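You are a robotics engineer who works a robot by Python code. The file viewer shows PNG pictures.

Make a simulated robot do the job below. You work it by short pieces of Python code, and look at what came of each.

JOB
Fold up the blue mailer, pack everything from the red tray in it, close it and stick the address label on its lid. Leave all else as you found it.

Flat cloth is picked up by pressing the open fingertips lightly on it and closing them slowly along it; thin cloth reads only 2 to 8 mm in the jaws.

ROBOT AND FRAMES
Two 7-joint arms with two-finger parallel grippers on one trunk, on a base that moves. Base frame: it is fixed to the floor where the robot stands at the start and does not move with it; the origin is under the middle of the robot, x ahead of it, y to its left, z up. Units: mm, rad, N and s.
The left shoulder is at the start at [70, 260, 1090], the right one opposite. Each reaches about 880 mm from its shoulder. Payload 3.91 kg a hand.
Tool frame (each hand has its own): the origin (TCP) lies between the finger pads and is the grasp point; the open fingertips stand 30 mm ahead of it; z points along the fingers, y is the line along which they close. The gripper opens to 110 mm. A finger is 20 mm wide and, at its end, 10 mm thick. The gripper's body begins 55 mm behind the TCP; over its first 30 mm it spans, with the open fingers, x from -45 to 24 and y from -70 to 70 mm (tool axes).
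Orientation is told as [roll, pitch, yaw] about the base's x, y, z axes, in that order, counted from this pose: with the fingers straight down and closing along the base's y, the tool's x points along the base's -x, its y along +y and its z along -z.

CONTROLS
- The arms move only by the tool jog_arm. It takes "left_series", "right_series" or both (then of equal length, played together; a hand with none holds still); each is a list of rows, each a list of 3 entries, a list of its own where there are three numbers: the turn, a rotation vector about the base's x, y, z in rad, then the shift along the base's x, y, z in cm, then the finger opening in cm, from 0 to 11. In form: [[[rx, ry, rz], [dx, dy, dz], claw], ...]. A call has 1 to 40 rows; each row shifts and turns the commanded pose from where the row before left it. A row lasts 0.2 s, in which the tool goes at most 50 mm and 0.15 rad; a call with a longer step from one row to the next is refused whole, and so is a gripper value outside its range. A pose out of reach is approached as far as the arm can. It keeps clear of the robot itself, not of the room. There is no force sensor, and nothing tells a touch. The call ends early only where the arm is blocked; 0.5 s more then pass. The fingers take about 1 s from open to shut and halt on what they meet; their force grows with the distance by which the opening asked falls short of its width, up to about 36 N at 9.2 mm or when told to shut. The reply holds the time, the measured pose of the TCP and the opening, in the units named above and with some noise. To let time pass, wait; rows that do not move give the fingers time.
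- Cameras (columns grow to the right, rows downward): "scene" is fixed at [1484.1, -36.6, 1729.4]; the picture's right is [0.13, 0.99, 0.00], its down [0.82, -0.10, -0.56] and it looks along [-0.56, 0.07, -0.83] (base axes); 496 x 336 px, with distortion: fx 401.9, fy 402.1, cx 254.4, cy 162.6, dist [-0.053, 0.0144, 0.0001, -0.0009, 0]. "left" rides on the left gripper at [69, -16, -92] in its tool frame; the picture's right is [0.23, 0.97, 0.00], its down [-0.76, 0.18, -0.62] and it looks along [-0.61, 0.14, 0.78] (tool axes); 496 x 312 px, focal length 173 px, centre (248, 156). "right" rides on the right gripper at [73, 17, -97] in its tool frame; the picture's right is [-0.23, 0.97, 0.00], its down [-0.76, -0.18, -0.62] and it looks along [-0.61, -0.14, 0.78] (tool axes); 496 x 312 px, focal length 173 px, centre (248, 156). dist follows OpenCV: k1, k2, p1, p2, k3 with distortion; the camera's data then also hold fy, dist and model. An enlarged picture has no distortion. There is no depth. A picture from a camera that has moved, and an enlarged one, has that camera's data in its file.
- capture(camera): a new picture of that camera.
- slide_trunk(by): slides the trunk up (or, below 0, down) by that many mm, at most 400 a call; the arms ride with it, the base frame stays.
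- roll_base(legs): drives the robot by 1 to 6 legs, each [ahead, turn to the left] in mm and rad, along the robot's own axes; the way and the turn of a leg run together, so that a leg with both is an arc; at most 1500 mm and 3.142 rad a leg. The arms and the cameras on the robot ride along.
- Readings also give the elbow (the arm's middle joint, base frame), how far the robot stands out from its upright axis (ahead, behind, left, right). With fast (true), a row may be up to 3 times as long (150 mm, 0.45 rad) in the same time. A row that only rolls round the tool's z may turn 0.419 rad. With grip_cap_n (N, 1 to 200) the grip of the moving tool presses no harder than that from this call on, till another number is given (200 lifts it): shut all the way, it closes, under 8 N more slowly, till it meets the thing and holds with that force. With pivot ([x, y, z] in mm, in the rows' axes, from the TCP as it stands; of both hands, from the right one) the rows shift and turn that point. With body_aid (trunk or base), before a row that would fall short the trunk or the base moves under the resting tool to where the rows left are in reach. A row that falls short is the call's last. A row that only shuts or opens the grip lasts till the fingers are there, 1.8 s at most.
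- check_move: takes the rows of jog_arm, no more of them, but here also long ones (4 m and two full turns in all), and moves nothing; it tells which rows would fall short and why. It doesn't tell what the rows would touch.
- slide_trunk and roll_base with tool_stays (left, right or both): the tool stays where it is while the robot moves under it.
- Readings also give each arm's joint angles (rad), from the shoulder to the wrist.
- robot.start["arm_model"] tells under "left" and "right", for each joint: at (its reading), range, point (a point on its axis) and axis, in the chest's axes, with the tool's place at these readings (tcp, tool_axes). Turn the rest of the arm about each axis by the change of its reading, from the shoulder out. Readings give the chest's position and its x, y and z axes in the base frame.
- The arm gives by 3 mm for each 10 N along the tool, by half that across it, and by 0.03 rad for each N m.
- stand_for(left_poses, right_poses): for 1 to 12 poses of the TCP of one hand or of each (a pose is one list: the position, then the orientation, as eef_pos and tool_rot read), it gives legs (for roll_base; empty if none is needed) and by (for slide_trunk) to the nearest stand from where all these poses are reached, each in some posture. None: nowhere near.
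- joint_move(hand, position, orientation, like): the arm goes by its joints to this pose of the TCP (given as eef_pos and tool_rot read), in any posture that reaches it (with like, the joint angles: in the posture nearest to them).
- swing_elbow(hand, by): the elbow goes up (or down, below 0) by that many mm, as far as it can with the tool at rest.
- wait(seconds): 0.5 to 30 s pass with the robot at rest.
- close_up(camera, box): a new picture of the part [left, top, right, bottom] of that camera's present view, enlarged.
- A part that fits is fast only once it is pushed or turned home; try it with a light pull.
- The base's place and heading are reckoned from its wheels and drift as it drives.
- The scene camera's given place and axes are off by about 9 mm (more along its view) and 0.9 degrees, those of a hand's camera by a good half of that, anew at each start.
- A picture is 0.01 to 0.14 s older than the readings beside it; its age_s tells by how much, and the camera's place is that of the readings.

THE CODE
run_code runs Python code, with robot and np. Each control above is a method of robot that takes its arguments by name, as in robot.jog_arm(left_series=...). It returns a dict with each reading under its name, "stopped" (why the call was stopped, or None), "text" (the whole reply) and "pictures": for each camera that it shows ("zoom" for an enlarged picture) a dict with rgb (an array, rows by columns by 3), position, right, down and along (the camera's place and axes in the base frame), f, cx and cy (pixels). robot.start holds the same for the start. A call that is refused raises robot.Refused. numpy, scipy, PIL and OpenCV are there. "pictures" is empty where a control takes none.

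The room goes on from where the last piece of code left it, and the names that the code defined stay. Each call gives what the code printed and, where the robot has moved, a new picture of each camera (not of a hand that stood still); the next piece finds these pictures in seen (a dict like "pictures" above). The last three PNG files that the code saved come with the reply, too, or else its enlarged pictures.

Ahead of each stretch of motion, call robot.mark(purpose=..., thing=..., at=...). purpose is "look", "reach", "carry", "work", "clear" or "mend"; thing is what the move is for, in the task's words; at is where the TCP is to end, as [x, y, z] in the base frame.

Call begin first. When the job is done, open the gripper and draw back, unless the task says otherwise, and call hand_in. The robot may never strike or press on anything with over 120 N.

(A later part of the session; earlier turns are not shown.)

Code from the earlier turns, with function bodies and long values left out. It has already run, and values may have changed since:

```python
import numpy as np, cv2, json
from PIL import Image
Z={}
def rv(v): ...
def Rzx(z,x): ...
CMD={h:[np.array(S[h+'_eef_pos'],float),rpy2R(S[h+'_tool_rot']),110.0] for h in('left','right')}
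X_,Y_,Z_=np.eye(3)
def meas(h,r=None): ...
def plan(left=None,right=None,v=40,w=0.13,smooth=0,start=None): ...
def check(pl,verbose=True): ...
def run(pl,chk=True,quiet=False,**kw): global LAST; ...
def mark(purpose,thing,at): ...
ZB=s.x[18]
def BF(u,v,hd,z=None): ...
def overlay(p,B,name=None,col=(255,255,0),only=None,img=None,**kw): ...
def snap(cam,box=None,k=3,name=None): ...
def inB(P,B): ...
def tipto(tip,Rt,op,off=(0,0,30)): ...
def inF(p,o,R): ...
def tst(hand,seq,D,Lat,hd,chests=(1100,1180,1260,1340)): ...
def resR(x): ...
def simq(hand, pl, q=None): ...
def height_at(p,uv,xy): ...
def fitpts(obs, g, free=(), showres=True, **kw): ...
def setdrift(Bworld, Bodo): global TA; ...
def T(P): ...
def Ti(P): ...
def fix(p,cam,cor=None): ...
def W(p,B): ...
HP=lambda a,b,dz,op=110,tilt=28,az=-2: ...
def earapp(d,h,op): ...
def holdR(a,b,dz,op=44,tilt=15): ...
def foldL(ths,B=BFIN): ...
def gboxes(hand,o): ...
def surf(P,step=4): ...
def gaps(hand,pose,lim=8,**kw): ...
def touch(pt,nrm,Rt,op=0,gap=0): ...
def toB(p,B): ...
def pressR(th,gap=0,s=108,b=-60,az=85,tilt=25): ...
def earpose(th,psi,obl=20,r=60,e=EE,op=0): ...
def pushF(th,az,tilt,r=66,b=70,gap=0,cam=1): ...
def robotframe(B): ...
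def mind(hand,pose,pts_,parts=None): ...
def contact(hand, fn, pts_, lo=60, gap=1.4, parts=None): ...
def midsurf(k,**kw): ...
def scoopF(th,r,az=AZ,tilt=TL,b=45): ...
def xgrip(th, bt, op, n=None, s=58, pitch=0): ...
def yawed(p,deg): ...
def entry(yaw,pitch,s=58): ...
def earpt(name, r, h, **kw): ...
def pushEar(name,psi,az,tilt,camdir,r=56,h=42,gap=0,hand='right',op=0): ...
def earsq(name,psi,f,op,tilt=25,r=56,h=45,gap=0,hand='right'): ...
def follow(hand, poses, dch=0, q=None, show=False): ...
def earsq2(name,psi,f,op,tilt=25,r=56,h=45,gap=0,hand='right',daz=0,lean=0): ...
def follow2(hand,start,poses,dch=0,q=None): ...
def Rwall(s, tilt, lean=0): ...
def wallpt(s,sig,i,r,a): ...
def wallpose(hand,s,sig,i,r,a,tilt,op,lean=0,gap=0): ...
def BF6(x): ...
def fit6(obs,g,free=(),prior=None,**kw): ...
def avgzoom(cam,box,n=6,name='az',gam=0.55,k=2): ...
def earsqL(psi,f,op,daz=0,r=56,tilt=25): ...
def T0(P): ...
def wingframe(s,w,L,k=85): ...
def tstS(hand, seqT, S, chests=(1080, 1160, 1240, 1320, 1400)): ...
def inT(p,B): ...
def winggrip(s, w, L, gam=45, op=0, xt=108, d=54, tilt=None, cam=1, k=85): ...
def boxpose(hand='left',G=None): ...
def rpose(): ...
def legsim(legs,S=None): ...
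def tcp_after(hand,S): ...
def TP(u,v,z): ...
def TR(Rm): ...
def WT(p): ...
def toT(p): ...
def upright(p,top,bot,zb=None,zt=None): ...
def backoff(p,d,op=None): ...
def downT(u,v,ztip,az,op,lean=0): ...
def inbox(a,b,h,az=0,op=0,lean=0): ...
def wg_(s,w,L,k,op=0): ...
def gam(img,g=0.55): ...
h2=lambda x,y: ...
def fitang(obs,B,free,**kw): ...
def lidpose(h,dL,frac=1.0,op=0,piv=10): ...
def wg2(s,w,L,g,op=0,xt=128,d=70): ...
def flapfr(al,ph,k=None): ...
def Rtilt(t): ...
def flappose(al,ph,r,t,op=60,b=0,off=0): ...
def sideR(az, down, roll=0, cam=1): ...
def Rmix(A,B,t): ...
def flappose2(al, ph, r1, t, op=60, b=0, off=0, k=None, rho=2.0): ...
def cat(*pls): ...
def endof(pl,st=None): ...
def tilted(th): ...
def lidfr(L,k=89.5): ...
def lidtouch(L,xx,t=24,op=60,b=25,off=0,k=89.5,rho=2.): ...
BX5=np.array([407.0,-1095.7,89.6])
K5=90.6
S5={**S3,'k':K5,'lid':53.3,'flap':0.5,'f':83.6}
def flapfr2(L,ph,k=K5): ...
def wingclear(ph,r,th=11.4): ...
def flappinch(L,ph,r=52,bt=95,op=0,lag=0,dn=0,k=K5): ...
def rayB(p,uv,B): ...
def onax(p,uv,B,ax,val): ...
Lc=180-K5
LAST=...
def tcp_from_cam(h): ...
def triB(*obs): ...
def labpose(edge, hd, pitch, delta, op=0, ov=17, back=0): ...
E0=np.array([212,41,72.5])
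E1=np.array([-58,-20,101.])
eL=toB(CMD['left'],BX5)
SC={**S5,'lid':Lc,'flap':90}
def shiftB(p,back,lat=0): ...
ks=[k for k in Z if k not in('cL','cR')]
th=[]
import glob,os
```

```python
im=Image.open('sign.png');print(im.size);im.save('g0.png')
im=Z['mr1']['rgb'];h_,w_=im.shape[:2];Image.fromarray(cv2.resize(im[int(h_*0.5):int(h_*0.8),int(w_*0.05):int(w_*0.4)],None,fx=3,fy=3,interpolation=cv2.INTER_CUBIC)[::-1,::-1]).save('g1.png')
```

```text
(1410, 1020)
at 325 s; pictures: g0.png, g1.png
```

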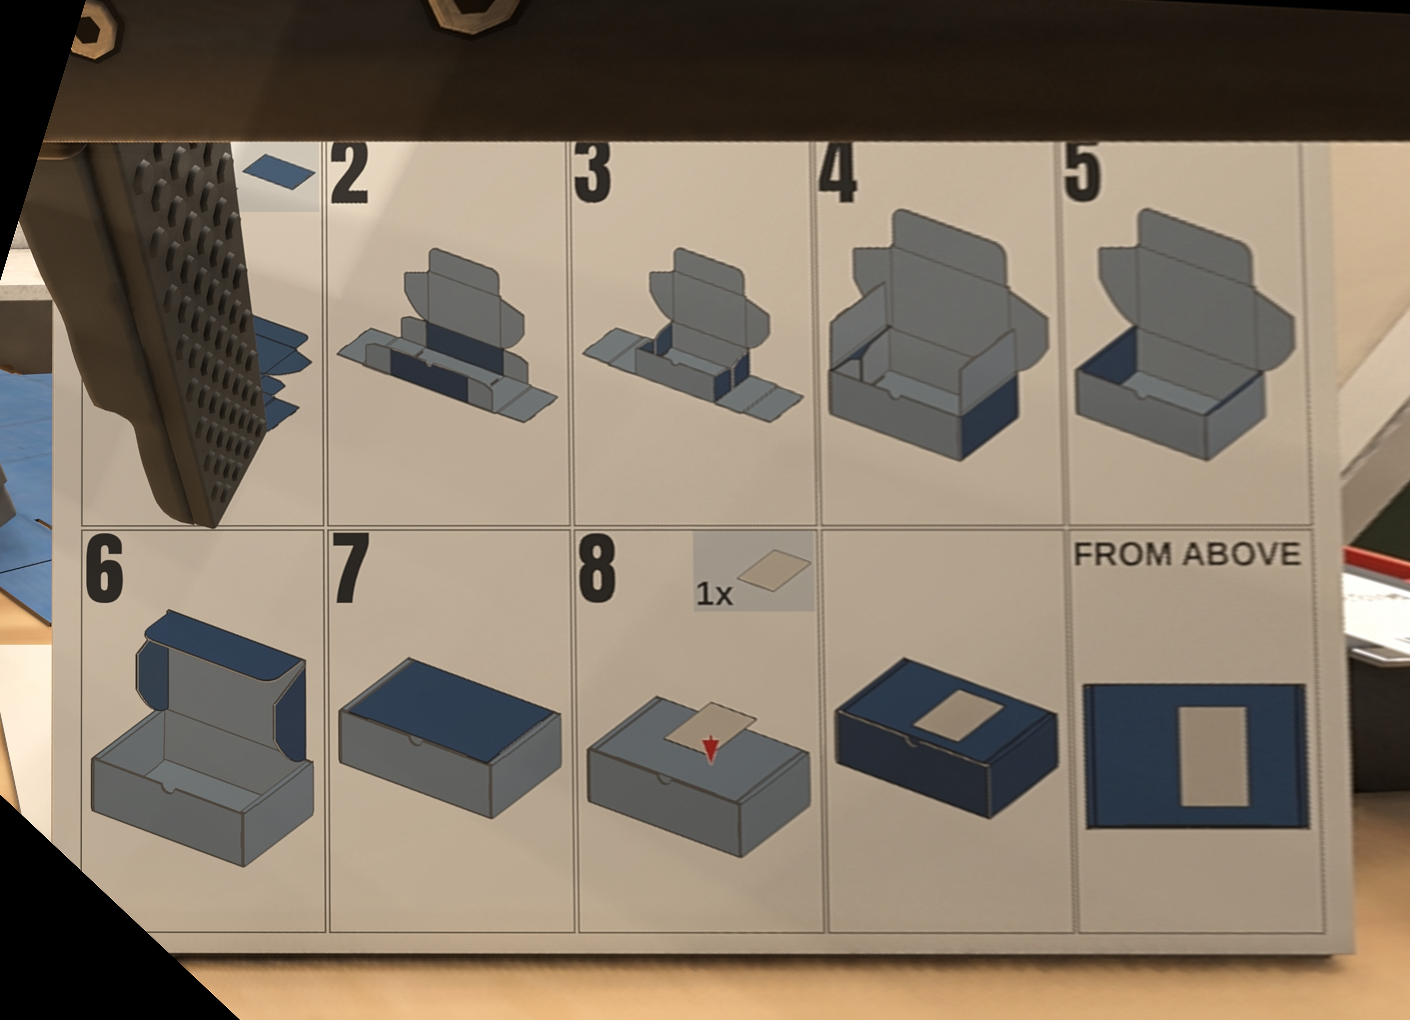

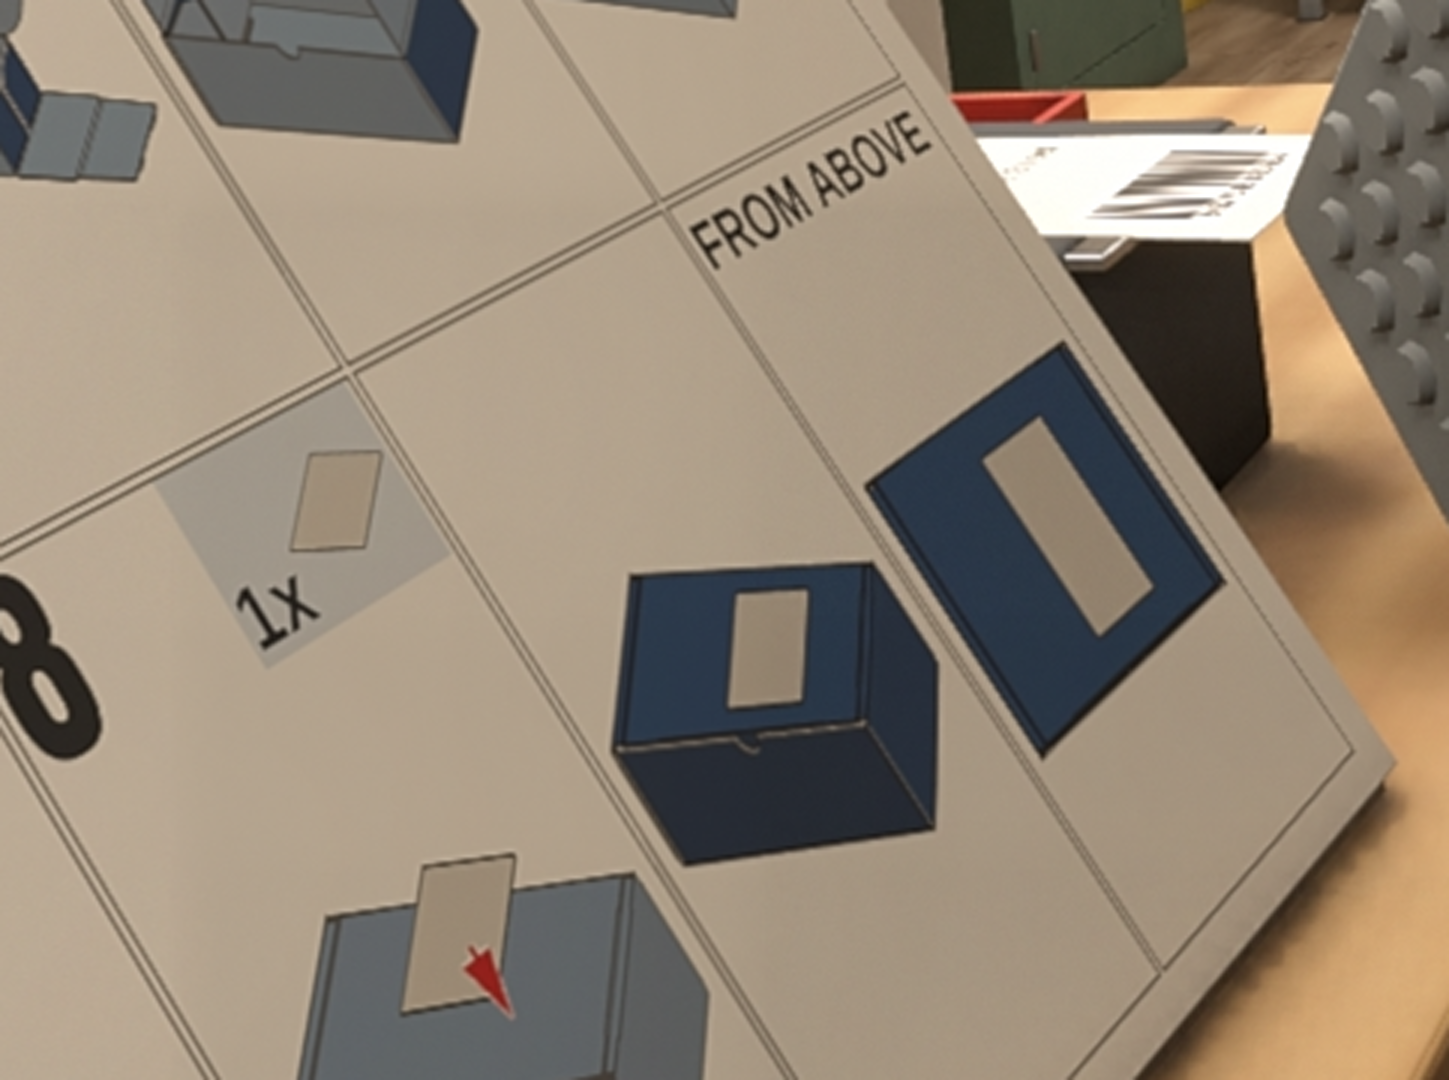

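```python
S_=rpose();o5,R5=BF(*BX5);rb=inB(np.r_[LAST['robot x, y, heading'][:2],ZB],BX5);print(rb,S_)
D0=-rb[0];Lat0=-rb[1]
for dl in(0,12,20,27):
    lay=[labpose(E1+[0,0,35],0,8,dl),labpose(E1,0,8,dl)]
    for back in(0,60,120,180,240):
        print('delta',dl,'back',back,'lay',tst('left',lay,D0+back,Lat0,0,(1080,1160,1240,1320,1400)))
for dl in(0,12,20,27):
    gp=[labpose(E0,-90,4,dl,back=45),labpose(E0,-90,4,dl)]
    for back in(-75,-40,0):
        print('delta',dl,'back',back,'pick',tst('left',gp,D0+back,Lat0,0,(1080,1160,1240,1320,1400)))
```

```text
[-594.66470086   11.12826641    0.        ] [  391.72049572 -1690.27251997    89.75036675]
delta 0 back 0 lay -1.00 -1.00  0.09  0.17  0.25
delta 0 back 60 lay  0.16  0.20  0.23  0.28  0.23
delta 0 back 120 lay  0.35  0.39  0.42  0.31  0.28
delta 0 back 180 lay  0.51  0.49  0.43  0.37  0.24
delta 0 back 240 lay  0.46  0.44  0.38  0.29  0.06
delta 12 back 0 lay -1.00 -1.00 -1.00  0.03  0.09
delta 12 back 60 lay -1.00 -1.00  0.06  0.12  0.22
delta 12 back 120 lay  0.16  0.19  0.24  0.29  0.20
delta 12 back 180 lay  0.36  0.37  0.32  0.25  0.13
delta 12 back 240 lay  0.33  0.31  0.25  0.12 -1.00
delta 20 back 0 lay -1.00 -1.00 -1.00 -1.00 -1.00
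delta 20 back 60 lay -1.00 -1.00 -1.00  0.04  0.16
delta 20 back 120 lay  0.05  0.09  0.15  0.22  0.13
delta 20 back 180 lay  0.26  0.29  0.24  0.15 -1.00
delta 20 back 240 lay  0.24  0.21  0.10 -1.00 -1.00
delta 27 back 0 lay -1.00 -1.00 -1.00 -1.00 -1.00
delta 27 back 60 lay -1.00 -1.00 -1.00 -1.00  0.11
delta 27 back 120 lay -1.00 -1.00  0.09  0.16  0.03
delta 27 back 180 lay  0.19  0.21  0.16  0.03 -1.00
delta 27 back 240 lay  0.13  0.09 -1.00 -1.00 -1.00
delta 0 back -75 pick  0.66  0.39 -1.00 -1.00 -1.00
delta 0 back -40 pick -1.00 -1.00 -1.00 -1.00 -1.00
delta 0 back 0 pick -1.00 -1.00 -1.00 -1.00 -1.00
delta 12 back -75 pick  0.82  0.77  0.67 -1.00 -1.00
delta 12 back -40 pick  0.70  0.57 -1.00 -1.00 -1.00
delta 12 back 0 pick -1.00 -1.00 -1.00 -1.00 -1.00
delta 20 back -75 pick  0.88  0.83  0.76  0.54 -1.00
delta 20 back -40 pick  0.79  0.73  0.55 -1.00 -1.00
delta 20 back 0 pick  0.61  0.34 -1.00 -1.00 -1.00
delta 27 back -75 pick  0.91  0.87  0.80  0.67 -1.00
delta 27 back -40 pick  0.83  0.79  0.70  0.29 -1.00
delta 27 back 0 pick  0.72  0.65  0.15 -1.00 -1.00
at 325 s; pictures: none, as the robot has not moved
```

```python
def Raz(az,tilt): return rv(Z_*np.radians(az))@Rtilt(tilt)
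park=[np.array([-20,-150,215.]),Raz(15,30),50]
for dl in(28,30):
  for back in(130,155,180):
    gp=labpose(E0,-90,4,dl);pre=labpose(E0,-90,4,dl,op=30,back=45);lay=labpose(E1,0,8,dl)
    pth=[[np.array([-30,195,105.]),Rmix(eL[1],pre[1],0.3),20],[np.array([100,185,95.]),Rmix(eL[1],pre[1],0.8),28],pre,gp,labpose(E0+[0,-8,45],-90,20,dl),labpose(E0+[-40,0,80],-80,15,dl)]
    car=[shiftB(p,back) for p in(labpose([-20,20,150],-35,10,dl),labpose(E1+[0,0,35],0,8,dl),lay)]
    p1=plan(left=[W(p,BX5) for p in pth],right=[W(park,BX5)],v=60,w=0.2);p2=plan(left=[W(p,BX5) for p in car],start=endof(p1),v=40,w=0.15)
    p3=plan(right=[W(shiftB(tipto([30,-20,86],Raz(35,42),50),back),BX5)],start=endof(p2,endof(p1)),v=60,w=0.2)
    print(dl,back,check(cat(p1,p2,p3)),follow2('left',CMD['left'],[W(p,BX5) for p in pth+car]))
```

```text
check(30 rows): every row is in reach
28 130 True (np.float64(0.0), np.float64(0.03), np.int64(5), array([ 1.21, -0.36, -2.18,  0.81,  1.29, -1.85, -0.77]), array([1028., -891., 1101.]))
check(31 rows): every row is in reach
28 155 True (np.float64(0.0), np.float64(0.06), np.int64(2), array([ 1.16, -0.34, -2.  ,  0.75,  1.08, -1.67, -0.67]), array([1027., -895., 1090.]))
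check(31 rows): left hand would fall short: row 23, 24, 25 (row 23: the arm would meet the other arm; short by 7.0 mm and 0.07 rad; the last pose is in reach with the trunk moved by -400.0 mm; with body_aid the robot looks for a place from which the rows are in reach)
right hand would fall short: row 26, 27 (row 26: the arm would meet the other arm; short by 26.0 mm and 0.035 rad; another posture of the arm reaches the last pose; with body_aid the robot looks for a place from which the rows are in reach)
28 180 False (np.float64(0.0), np.float64(0.04), np.int64(2), array([ 1.14, -0.36, -1.86,  0.65,  0.9 , -1.52, -0.57]), array([1035., -896., 1085.]))
check(30 rows): every row is in reach
30 130 True (np.float64(0.0), np.float64(0.03), np.int64(2), array([ 1.21, -0.37, -2.16,  0.78,  1.22, -1.86, -0.73]), array([1032., -890., 1100.]))
check(31 rows): every row is in reach
30 155 True (np.float64(0.0), np.float64(0.03), np.int64(2), array([ 1.16, -0.37, -1.98,  0.7 ,  1.04, -1.68, -0.65]), array([1036., -895., 1089.]))
check(31 rows): left hand would fall short: row 23, 24, 25, 26 (row 23: the arm would meet the other arm; short by 10.0 mm and 0.105 rad; the last pose is in reach with the trunk moved by -450.0 mm; with body_aid the robot looks for a place from which the rows are in reach)
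right hand would fall short: row 26 (row 26: the arm would meet the other arm; short by 20.0 mm and 0.035 rad; another posture of the arm reaches the last pose; with body_aid the robot looks for a place from which the rows are in reach)
30 180 False (np.float64(0.0), np.float64(0.03), np.int64(2), array([ 1.15, -0.37, -1.87,  0.63,  0.8 , -1.56, -0.48]), array([1039., -894., 1090.]))
at 325 s; pictures: scene
```

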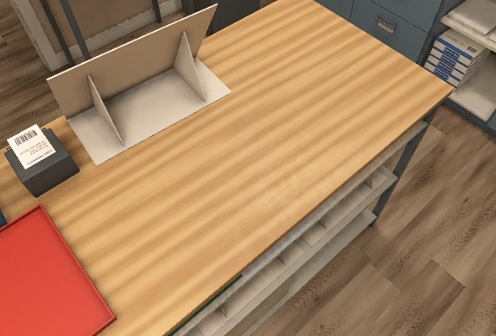

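```python
for dl,dch in((28,0),(25,-40),(22,-70),(19,-100)):
  gp=labpose(E0,-90,4,dl);pre=labpose(E0,-90,4,dl,op=30,back=45);lay=labpose(E1,0,8,dl)
  pth=[[np.array([-30,195,105.]),Rmix(eL[1],pre[1],0.3),20],[np.array([100,185,95.]),Rmix(eL[1],pre[1],0.8),28],pre,gp,labpose(E0+[0,-8,45],-90,20,dl),labpose(E0+[-40,0,80],-80,15,dl)]
  print(dl,dch,'pick',follow2('left',CMD['left'],[W(p,BX5) for p in pth[:4]],dch)[:4])
  for back in(140,165,190):
    car=[shiftB(p,back) for p in(labpose([-20,20,150],-35,10,dl),labpose(E1+[0,0,35],0,8,dl),lay,labpose(E1+[-38,0,4],0,8,dl))]
    print('    ',back,follow2('left',CMD['left'],[W(p,BX5) for p in pth+car],dch),tst('left',[labpose(E1+[0,0,35],0,8,dl),lay,labpose(E1+[-38,0,4],0,8,dl)],D0+back,Lat0,0,(1240+dch,)))
```

```text
28 0 pick (np.float64(0.0), np.float64(0.32), np.int64(4), array([ 1.17,  0.08, -1.33,  0.35, -0.14,  0.81, -0.58]))
     140 (np.float64(0.0), np.float64(0.03), np.int64(6), array([ 1.32, -0.22, -2.05,  1.23,  0.56, -1.98, -0.11]), array([ 972., -890., 1134.]))  0.05
     165 (np.float64(0.0), np.float64(0.06), np.int64(2), array([ 1.25, -0.34, -2.2 ,  0.89,  1.22, -1.9 , -0.69]), array([1017., -888., 1113.]))  0.13
     190 (np.float64(0.0), np.float64(0.03), np.int64(2), array([ 1.19, -0.33, -2.03,  0.8 ,  1.06, -1.72, -0.64]), array([1019., -893., 1097.]))  0.13
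25 -40 pick (np.float64(0.0), np.float64(0.43), np.int64(4), array([ 1.23,  0.14, -1.36,  0.47, -0.18,  0.8 , -0.53]))
     140 (np.float64(0.0), np.float64(0.03), np.int64(6), array([ 1.36, -0.15, -1.88,  1.39,  0.27, -1.98,  0.04]), array([ 943., -895., 1111.]))  0.04
     165 (np.float64(0.0), np.float64(0.09), np.int64(6), array([ 1.38, -0.2 , -2.03,  1.23,  0.73, -1.92, -0.3 ]), array([ 961., -887., 1116.]))  0.12
     190 (np.float64(0.0), np.float64(0.16), np.int64(2), array([ 1.34, -0.21, -1.96,  1.13,  0.68, -1.81, -0.32]), array([ 965., -889., 1104.]))  0.20
22 -70 pick (np.float64(0.0), np.float64(0.41), np.int64(4), array([ 1.29,  0.13, -1.39,  0.45, -0.2 ,  0.86, -0.49]))
     140 (np.float64(0.0), np.float64(0.03), np.int64(6), array([ 1.42, -0.12, -1.89,  1.47,  0.38, -1.98, -0.06]), array([ 930., -895., 1104.]))  0.04
     165 (np.float64(0.0), np.float64(0.11), np.int64(6), array([ 1.41, -0.13, -1.89,  1.38,  0.43, -1.9 , -0.13]), array([ 933., -894., 1100.]))  0.12
     190 (np.float64(0.0), np.float64(0.2), np.int64(6), array([ 1.39, -0.13, -1.85,  1.28,  0.42, -1.81, -0.16]), array([ 937., -894., 1093.]))  0.21
19 -100 pick (np.float64(0.0), np.float64(0.35), np.int64(4), array([ 1.35,  0.11, -1.43,  0.38, -0.22,  0.95, -0.44]))
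     140 (np.float64(0.0), np.float64(0.05), np.int64(6), array([ 1.42, -0.06, -1.73,  1.56,  0.13, -1.95,  0.03]), array([ 912., -902., 1076.]))  0.05
     165 (np.float64(0.0), np.float64(0.13), np.int64(6), array([ 1.42, -0.07, -1.73,  1.48,  0.16, -1.87, -0.  ]), array([ 913., -901., 1076.]))  0.13
     190 (np.float64(0.0), np.float64(0.22), np.int64(6), array([ 1.41, -0.08, -1.72,  1.38,  0.18, -1.79, -0.04]), array([ 917., -900., 1074.]))  0.22
at 325 s; pictures: none, as the robot has not moved
```

```python
pr=toB(CMD['right'],BX5)
pl=plan(right=[W([pr[0]+[2,-2,24],pr[1],60],BX5)],v=9)
mark('clear','lid of the blue mailer',pl['right'][-1][0]);r=run(pl)
a=fix(avgzoom('left',[40,20,300,185],n=3,name='a1',gam=0.6),'left')
```

```text
left [ 912.7 -812.7 1004.3] err [ 1.2 -0.5  1. ] rot err [-0.    -0.002 -0.002] open 9.7 q [ 1.12  0.91 -1.63  1.67  0.05  0.81 -1.78] elb [  710. -1201.  1125.]
  right [1027.9 -719.6 1042.9] err [ 0.6  0.3 -0.1] rot err [-0.002 -0.003 -0.004] open 59.9 q [ 2.08 -0.1  -2.1   1.72 -1.    0.12  0.24] elb [1271. -715. 1406.]
  t 325.7 chest [1325.7, -1157.6, 1238.5] stopped None
at 326 s; pictures: scene, right, a1.png
```

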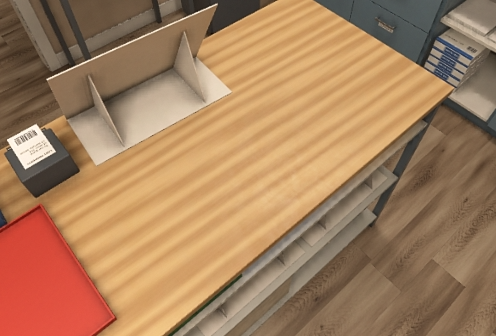

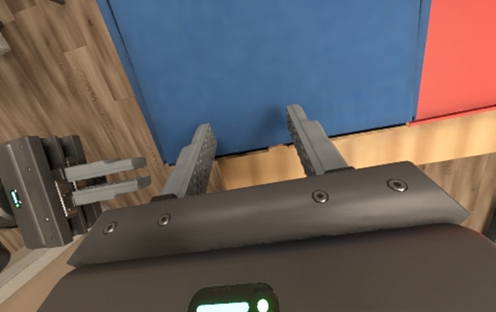

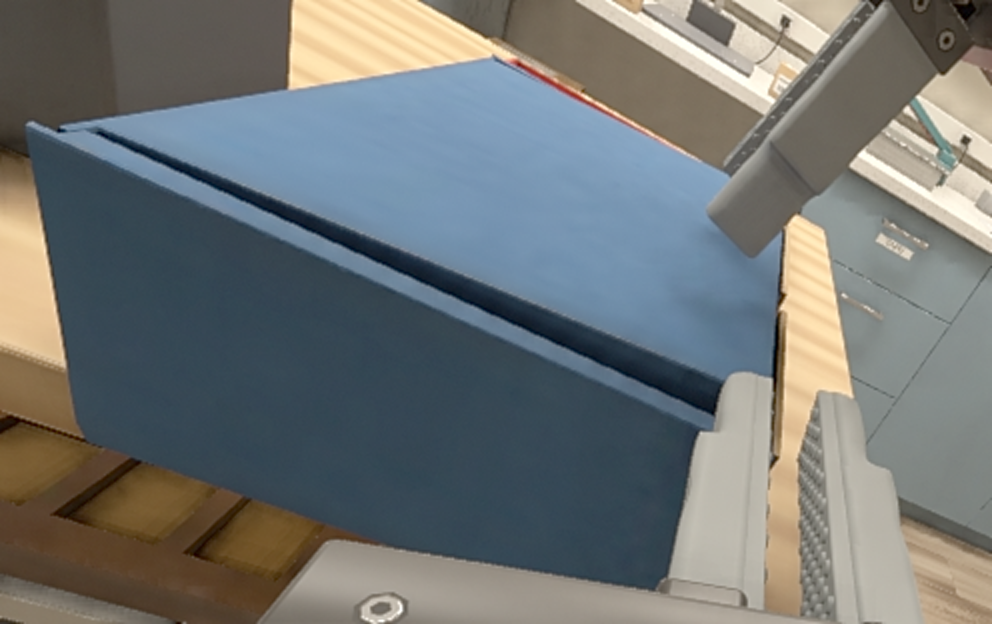

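```python
a=fix(avgzoom('left',[130,60,270,148],n=4,name='a1',gam=0.5),'left');c=fix(avgzoom('right',[310,100,430,175],n=6,name='a2',gam=0.45),'right');d=fix(avgzoom('right',[140,110,320,200],n=6,name='a3',gam=0.45),'right')
```

```text
at 326 s; pictures: a1.png, a2.png, a3.png
```

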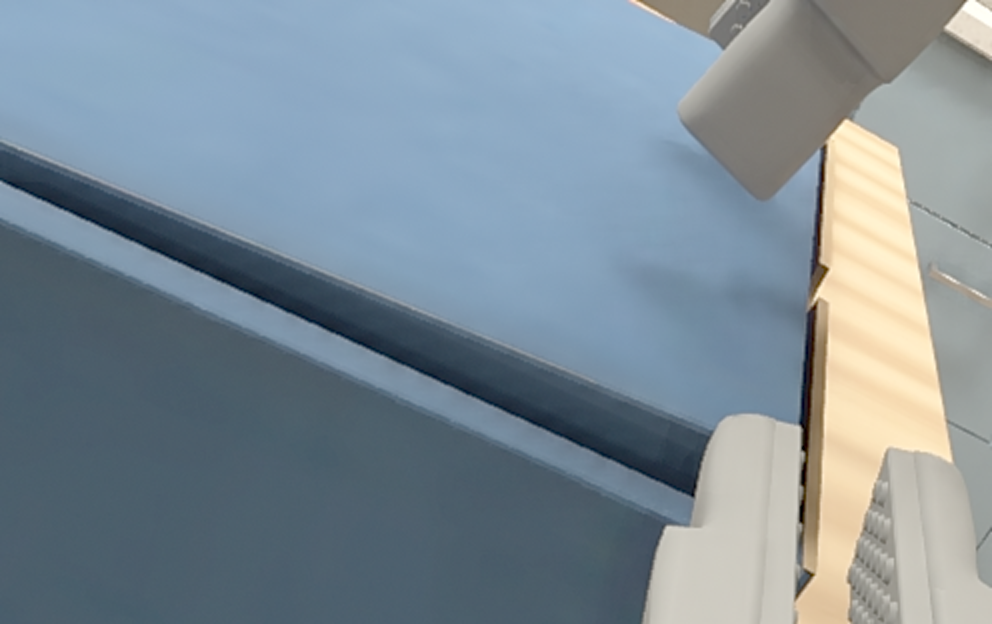

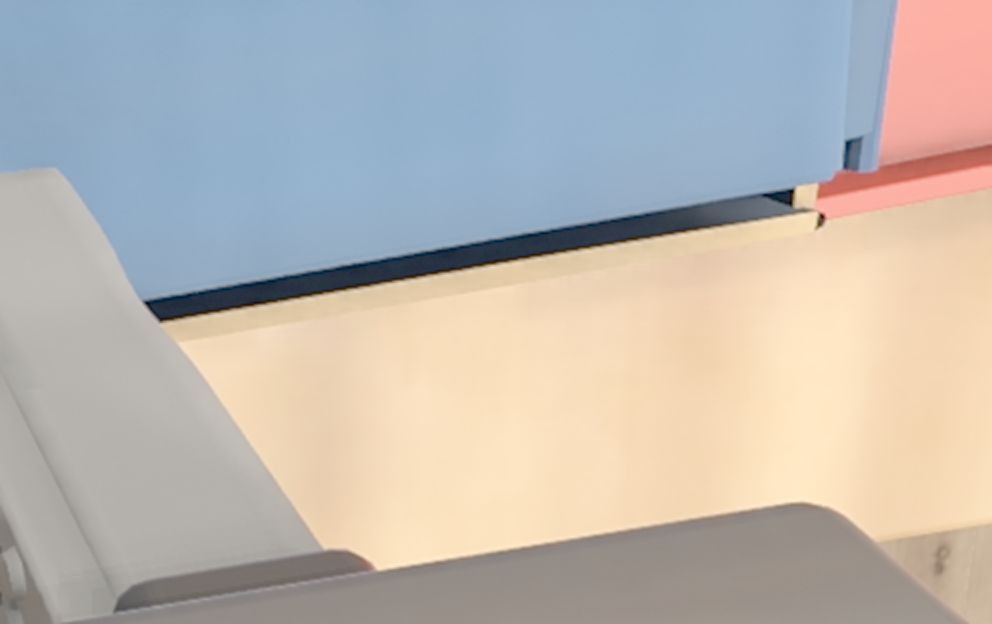

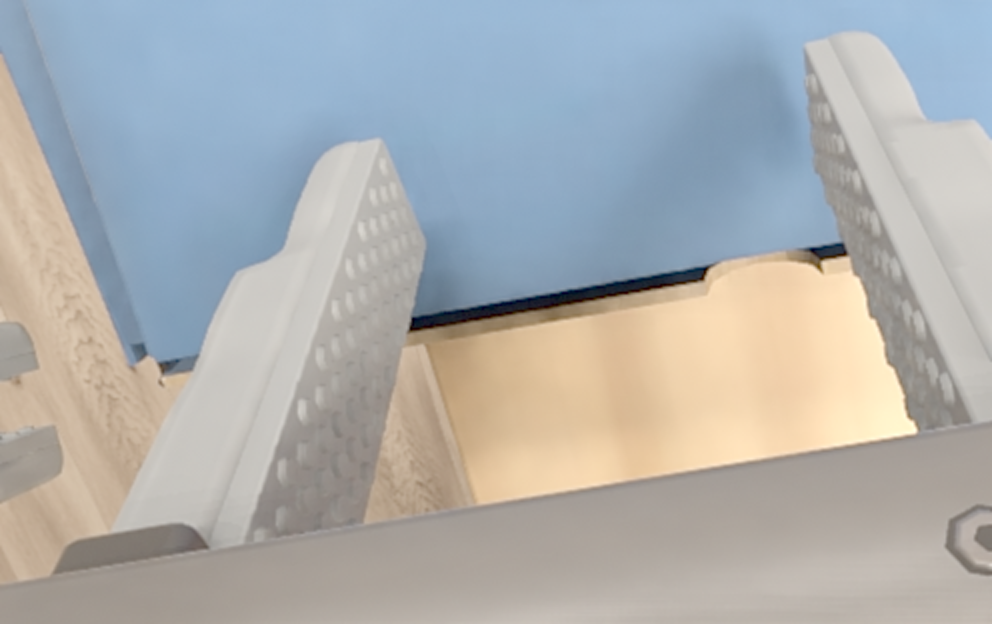

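```python
L1_=[onax(a,h2(*uv),BX5,1,114.5) for uv in((3,140),(350,280),(712,428))];W1_=[onax(a,h2(*uv),BX5,1,119.5) for uv in((3,181),(350,338),(692,496))]
print(np.round(L1_,1),np.round(W1_,1))
sl=lambda P:np.degrees(np.arctan2(P[-1][2]-P[0][2],P[0][0]-P[-1][0]));print('lid',sl(L1_),'wall',sl(W1_))
```

```text
[[ 28.6 114.5  84.6]
 [-15.  114.5  87.2]
 [-67.9 114.5  90.2]] [[ 25.9 119.5  81.9]
 [-17.9 119.5  81.8]
 [-69.1 119.5  81.1]]
lid 3.333196424236965 wall -0.48489248728164586
at 326 s; pictures: none, as the robot has not moved
```

```python
mark('work','lid of the blue mailer',W(lidtouch(Lc+1,146.5,t=18,b=24,k=K5),BX5)[0])
for al in(2.0,0.5):
    pl=plan(right=[W(lidtouch(Lc-al,146.5,t=18,off=0,b=24,k=K5),BX5)],v=7);r=run(pl,quiet=True)
    m=meas('right');print(al,'err',(m[0]-CMD['right'][0]).round(1),r['time'],(tcp_from_cam('right')-CMD['right'][0]).round(1))
    if (m[0]-CMD['right'][0])[2]>6: break
a=fix(avgzoom('left',[130,60,270,148],n=2,name='a1',gam=0.5),'left');print((tcp_from_cam('right')-CMD['right'][0]).round(1))
```

```text
2.0 err [-0.1  0.5  1.7] 326.9 [1.7 1.6 1.4]
0.5 err [0.6 0.6 1.5] 327.3 [2.1 1.8 2.4]
[2.1 1.8 2.4]
at 328 s; pictures: scene, right, a1.png
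```

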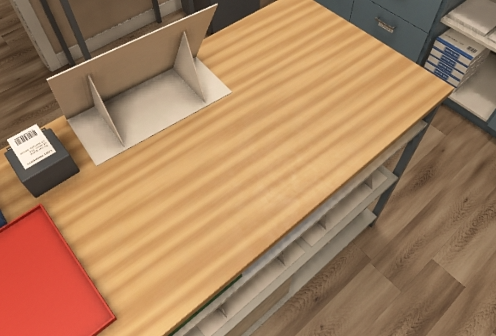

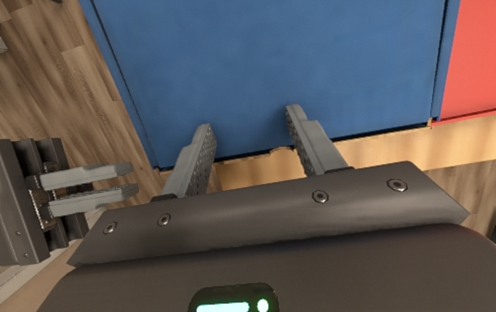

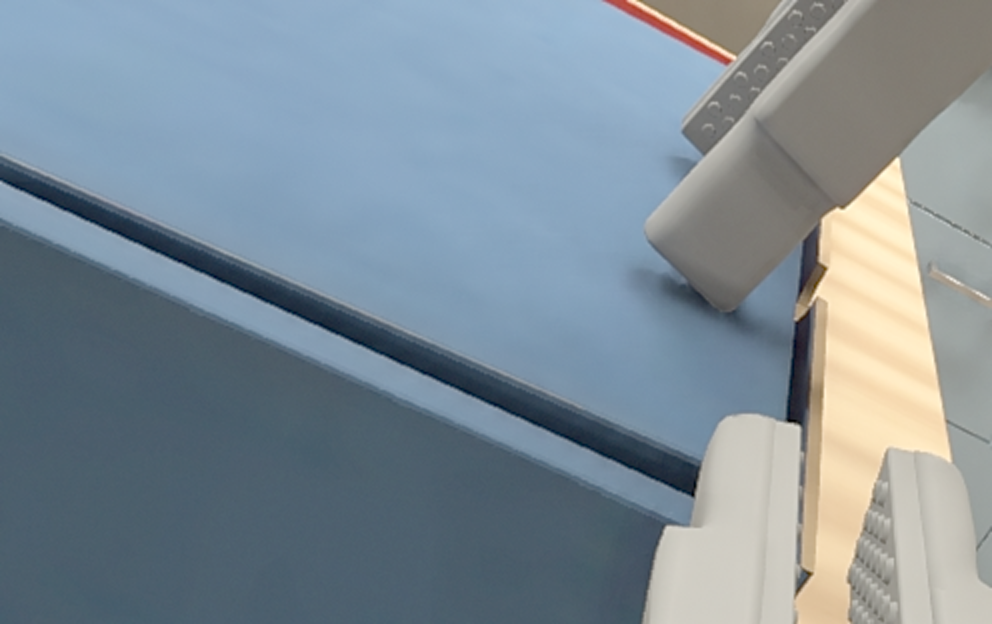

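```python
L1_=[onax(a,h2(*uv),BX5,1,114.5) for uv in((3,153),(350,303),(698,462))];print(np.round(L1_,1),sl(L1_))
for al in(-1.0,-2.5):
    pl=plan(right=[W(lidtouch(Lc-al,146.5,t=18,off=0,b=24,k=K5),BX5)],v=7);r=run(pl,quiet=True)
    m=meas('right');print(al,'err',(m[0]-CMD['right'][0]).round(1),r['time'],(tcp_from_cam('right')-CMD['right'][0]).round(1))
    if (m[0]-CMD['right'][0])[2]>4.5: break
a=fix(avgzoom('left',[130,60,270,148],n=2,name='a1',gam=0.5),'left');print((tcp_from_cam('right')-CMD['right'][0]).round(1))
```

```text
[[ 28.  114.5  82.9]
 [-16.2 114.5  84. ]
 [-68.8 114.5  84.1]] 0.6999759120145079
-1.0 err [0.6 0.5 5.1] 328.2 [3.2 0.  6.1]
[3.2 0.  6.1]
at 329 s; pictures: scene, a1.png
```

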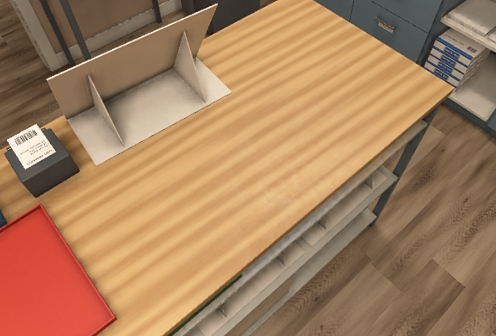

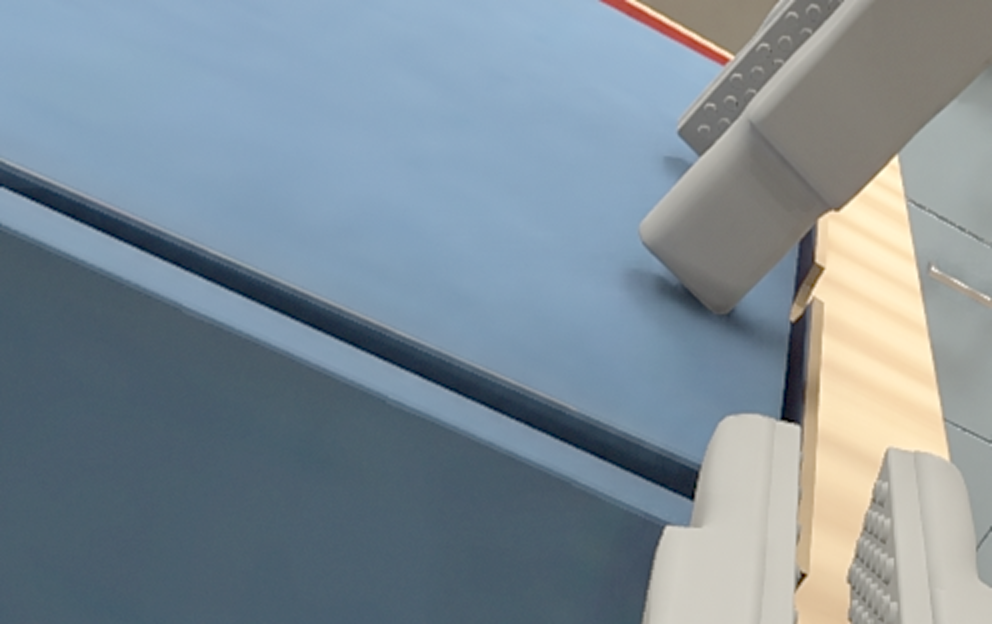

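```python
RV=sideR(-90,0)
def endgrip(th,bt=118.7,op=0,a0=-12,hm=40.2,lift=0.7):
    piv=np.array([82.2,0,-2.6]);Rr=rv(Y_*np.radians(th));c=np.array([a0,bt+30,hm]);c=piv+Rr@(c-piv)+Z_*lift*min(1,th/8)
    return [c,Rr@RV,op]
pre=endgrip(0,bt=138,op=108);rR=tipto([-98,24,138],Rtilt(20),60)
pl=plan(left=[W(pre,BX5)],right=[W([toB(CMD['right'],BX5)[0]+[-2,0,22],Rtilt(18),60],BX5),W(rR,BX5)],smooth=8,w=0.15)
chk=cat(pl,plan(left=[W(endgrip(t),BX5) for t in(0,14,28,42)],start=endof(pl)));print(check(chk))
for p in pl['left']: q=toB(p,BX5);print(q[0].round(0),round(q[2]),gaps('left',q,10,**SC))
mark('mend','blue mailer',pl['left'][-1][0]);r=run(pl)
pL=snap('left',[100,0,420,200],3,'cL');pR=snap('right',[0,0,490,200],2.4,'cR')
for nm,p in(('oL',pL),('oR',pR)):
    img=gam(p['rgb'],0.6).copy()
    overlay(p,BF(*BX5),nm,img=img,col=(255,255,0),only=('lid','sl','sr','front'),**{**SC,'lid':Lc-3.3})
```

```text
check(21 rows): every row is in reach
True
[-75. 170.  97.] 14 
[-68. 170.  90.] 26 
[-60. 169.  84.] 37 
[-53. 169.  77.] 48 
[-45. 169.  70.] 58 
[-38. 169.  64.] 69 
[-31. 169.  57.] 80 
[-23. 168.  50.] 91 
[-16. 168.  44.] 102 
[-12. 168.  40.] 108 
  left [ 879.2 -755.   943.9] err [2.4 0.3 0.8] rot err [ 0.001 -0.005 -0.004] open 107.4 q [ 0.98  0.68 -1.38  1.23 -0.28  1.02 -0.7 ] elb [  745. -1138.  1070.]
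  right [1049.9 -756.5 1069.6] err [-0.1  0.9  0.5] rot err [ 0.002 -0.005 -0.003] open 59.9 q [ 2.17 -0.11 -2.03  1.89 -1.04  0.1   0.39] elb [1276. -729. 1438.]
  t 331.5 chest [1324.1, -1157.3, 1238.5] stopped None
at 331 s; pictures: scene, right, left, cR.png, oL.png, oR.png
```

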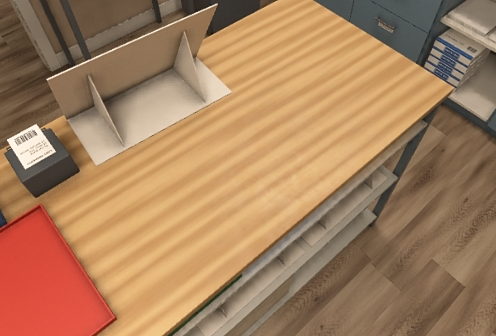

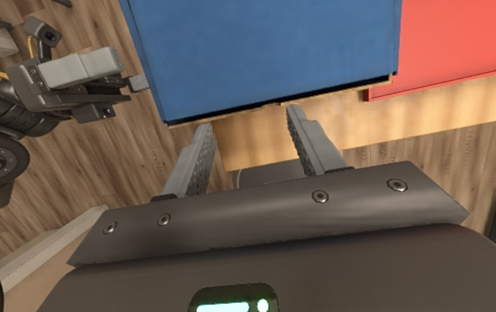

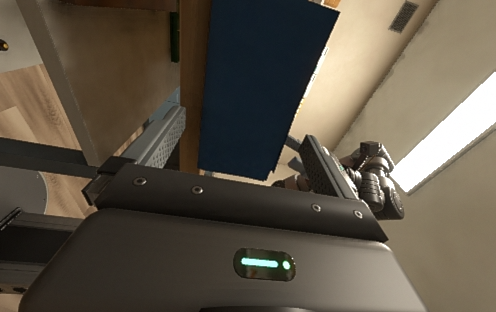

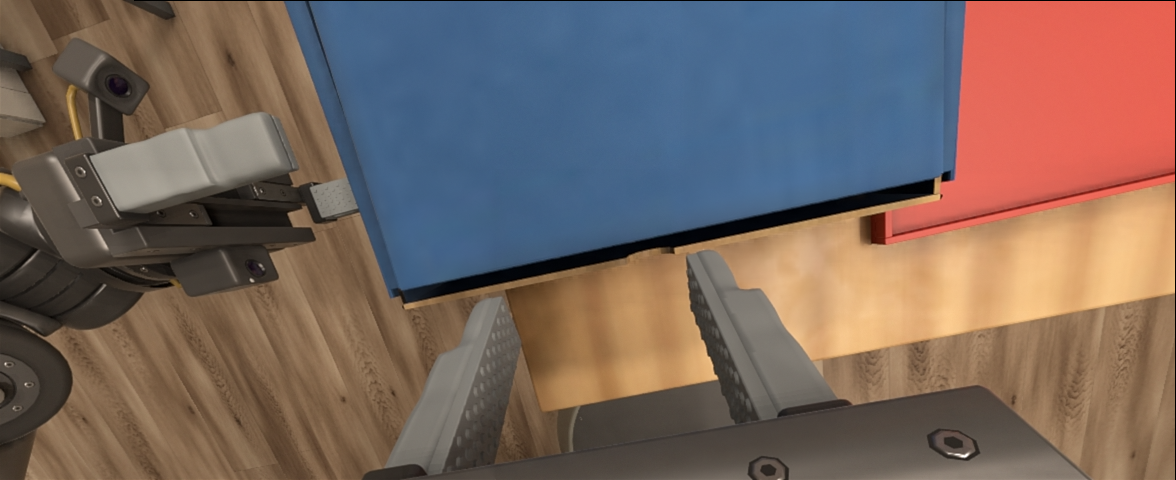

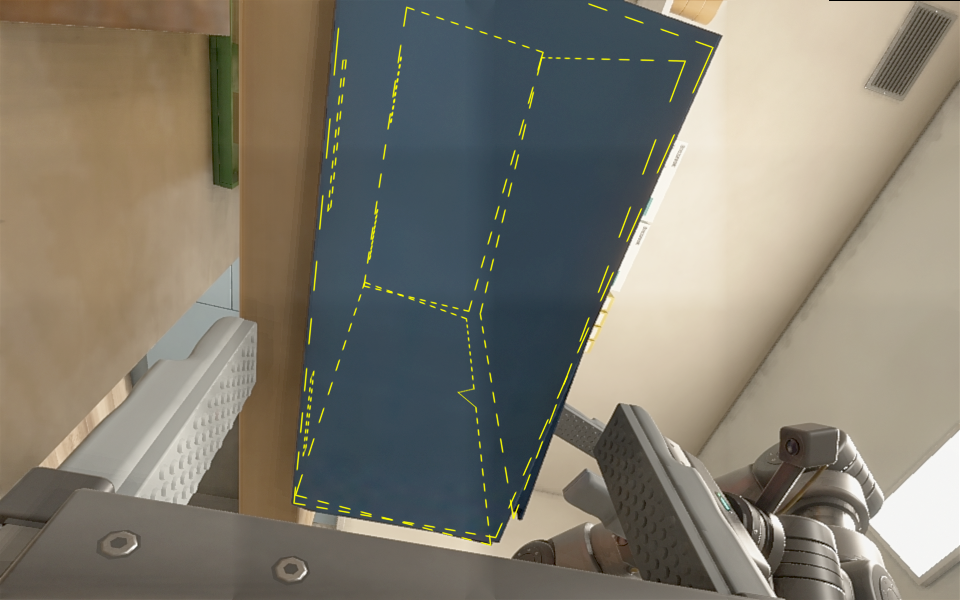

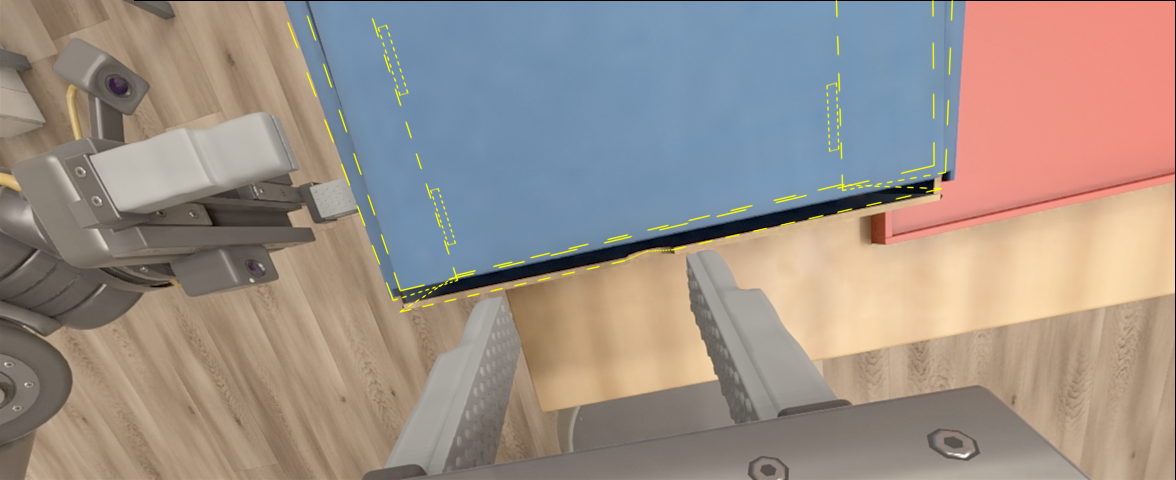

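```python
obs=[(pL,(83,126.9,83.5),(722,37)),(pL,(-83,126.9,83.5),(499,542)),(pL,(-83,126.9,-2.3),(293,502)),(pR,(-83,126.9,83.5),(388,295)),(pR,(-83,-126.9,83.5),(955,180))]
x=fit6(obs,np.r_[BX5,0,0,0],prior=lambda x:[x[4]*5,x[5]*5,x[3]*0.5],**SC)
xl=fit6(obs[:3],np.r_[BX5,0,0,0],prior=lambda x:[x[4]*3,x[5]*10,x[3]*0.2,(x[2]-88.5)*2],**SC)
B=x[:3]
print('wall outer edge (right cam)',[onax(pR,uv,B,2,83.5).round(1) for uv in((286,2),(340,160),(388,295))])
print('lid edge',[onax(pR,uv,B,2,h_).round(1) for uv,h_ in(((307,2),86),((400,288),92.5))])
m=toB(meas('left'),B);print('left tcp',m[0].round(1),'tip b',m[0][1]-30,'seen tip',[onax(pR,uv,B,2,m[0][2]+53.7+1).round(1) for uv in((282,120),(298,168))])
print('lid front corner, left cam',onax(pL,(521,519),B,1,115).round(1))
```

```text
fit (u,v,hd,dz,pitch(front up),roll(left up)) [ 4.0930e+02 -1.0963e+03  8.8200e+01  6.0000e-01 -2.0000e-01 -0.0000e+00] () res [-1.  1.  1. -4. -2.  0. -3.  2.  0. -0. -1. -0.  0.]
fit (u,v,hd,dz,pitch(front up),roll(left up)) [ 4.0860e+02 -1.0964e+03  8.8300e+01  7.0000e-01 -1.0000e-01 -1.0000e-01] () res [ 0.  0.  2. -3. -2.  2. -0. -1.  0. -0.]
wall outer edge (right cam) [array([ 33.7, 124.3,  83.5]), array([-23. , 125.2,  83.5]), array([-82.6, 125.3,  83.5])]
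lid edge [array([ 30.5, 114.6,  86. ]), array([-80.3, 113.3,  92.5])]
left tcp [-16.4 167.8  41. ] tip b 137.8492758810305 seen tip [array([ -7.9, 135.8,  95.7]), array([-25.4, 136.9,  95.7])]
lid front corner, left cam [-81.  115.   93.9]
at 331 s; pictures: none, as the robot has not moved
```

```python
BX6=np.array([409.0,-1096.3,88.25])
dl_=np.mean([meas('left')[0]-CMD['left'][0],[1.2,-0.7,0.9]],0);print(dl_);CMD['left'][0]=CMD['left'][0]+dl_
g=endgrip(0,bt=118.5,op=104,hm=41.0)
mark('mend','blue mailer',W(g,BX6)[0]);r=run(plan(left=[W(g,BX6)],v=12),quiet=True)
r=run({'left':[[CMD['left'][0],CMD['left'][1],74]]},chk=False)
print(toB(meas('left'),BX6)[0].round(1))
c=fix(avgzoom('right',[90,10,210,86],n=3,name='a2',gam=0.6),'right');a=fix(avgzoom('left',[240,90,360,166],n=3,name='a1',gam=0.5),'left')
```

```text
[ 1.77790579 -0.22329311  0.85929561]
  left [ 893.  -741.1  944.1] err [-0.1  0.1  0.2] rot err [ 0.001 -0.004 -0.003] open 84.9 q [ 1.    0.64 -1.4   1.2  -0.29  1.02 -0.71] elb [  750. -1121.  1069.]
  right [1049.8 -756.  1069.3] err [-0.2  1.4  0.2] rot err [ 0.001 -0.006 -0.003] open 59.9 q [ 2.17 -0.11 -2.03  1.89 -1.04  0.1   0.39] elb [1276. -729. 1438.]
  t 333.7 chest [1323.9, -1157.0, 1238.5] stopped None
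[-11.9 148.5  41.2]
at 334 s; pictures: scene, left, a2.png, a1.png
```

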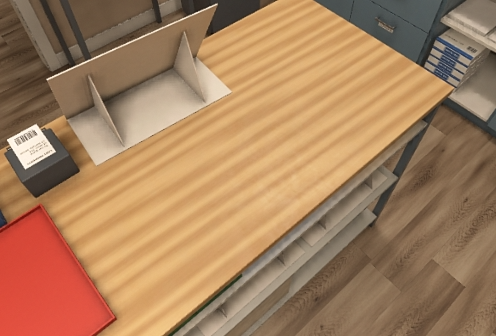

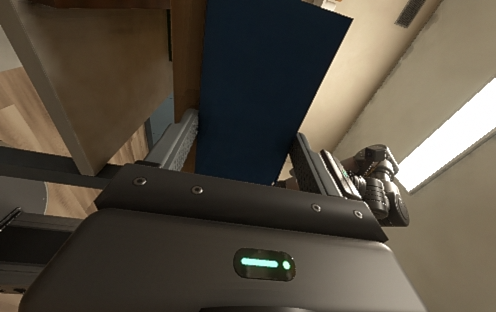

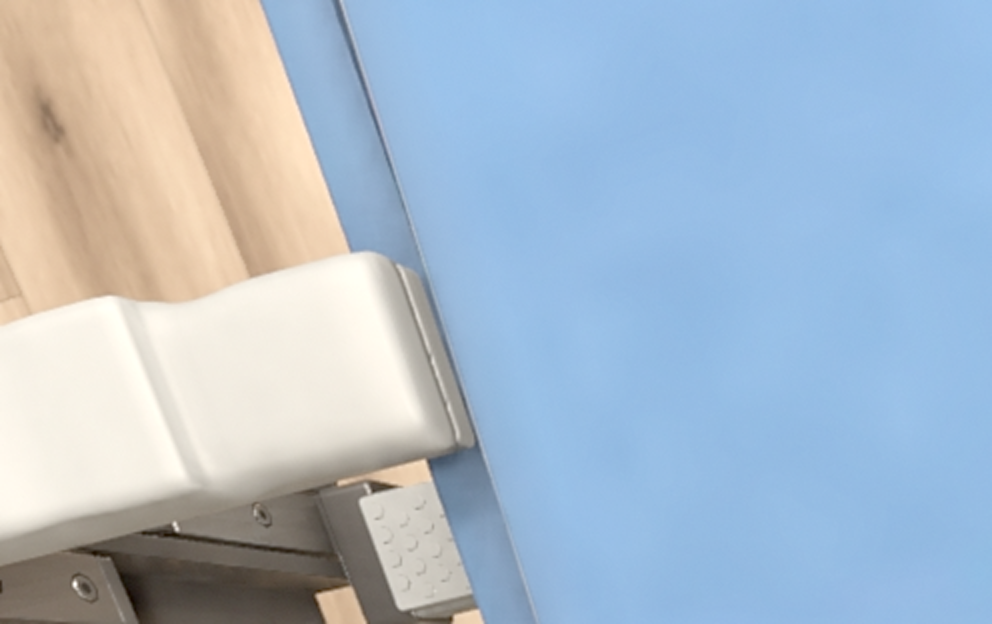

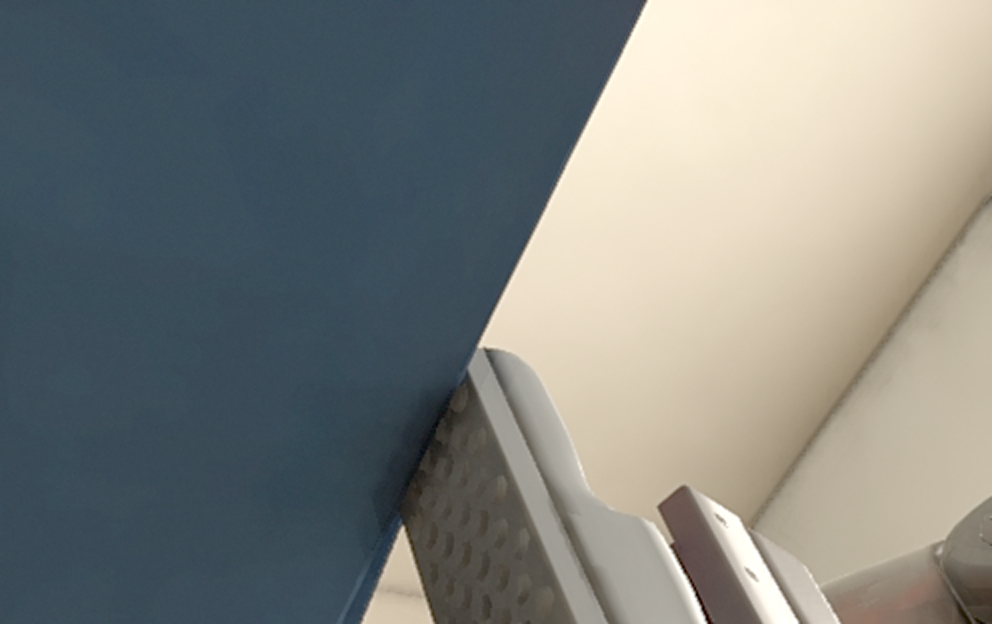

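```python
seq=[endgrip(t,bt=118.5,op=74,hm=41.0) for t in np.linspace(0,40,9)[1:]]
pl=plan(left=[W(p,BX6) for p in seq],v=14,w=0.1);print(len(pl['left']))
mark('mend','blue mailer',pl['left'][-1][0]);r=run(pl)
```

```text
8
  left [ 866.3 -698.2  994.1] err [-0.5  0.4 -0.8] rot err [0.001 0.002 0.   ] open 84.8 q [ 1.1   0.55 -1.27  1.02 -0.58  1.07 -0.13] elb [  757. -1078.  1096.]
  right [1049.5 -754.5 1068.2] err [-0.5  2.9 -0.9] rot err [ 0.001 -0.006 -0.003] open 59.9 q [ 2.17 -0.11 -2.03  1.89 -1.04  0.1   0.39] elb [1276. -729. 1438.]
  t 335.8 chest [1324.3, -1156.3, 1238.4] stopped None
at 336 s; pictures: scene, left
```

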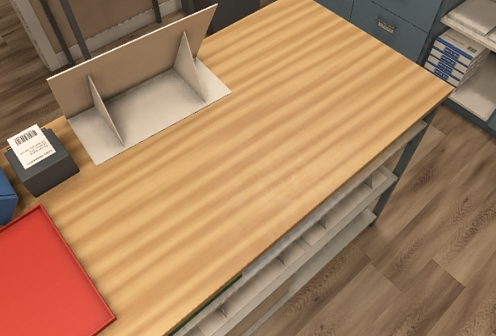

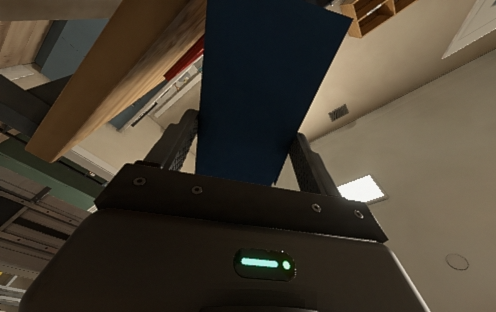

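```python
pR=snap('right',[0,0,490,200],2.4,'cR');s=fix(avgzoom('scene',[0,130,120,230],n=2,name='a1',gam=0.7),'scene')
```

```text
at 336 s; pictures: cR.png, a1.png
```

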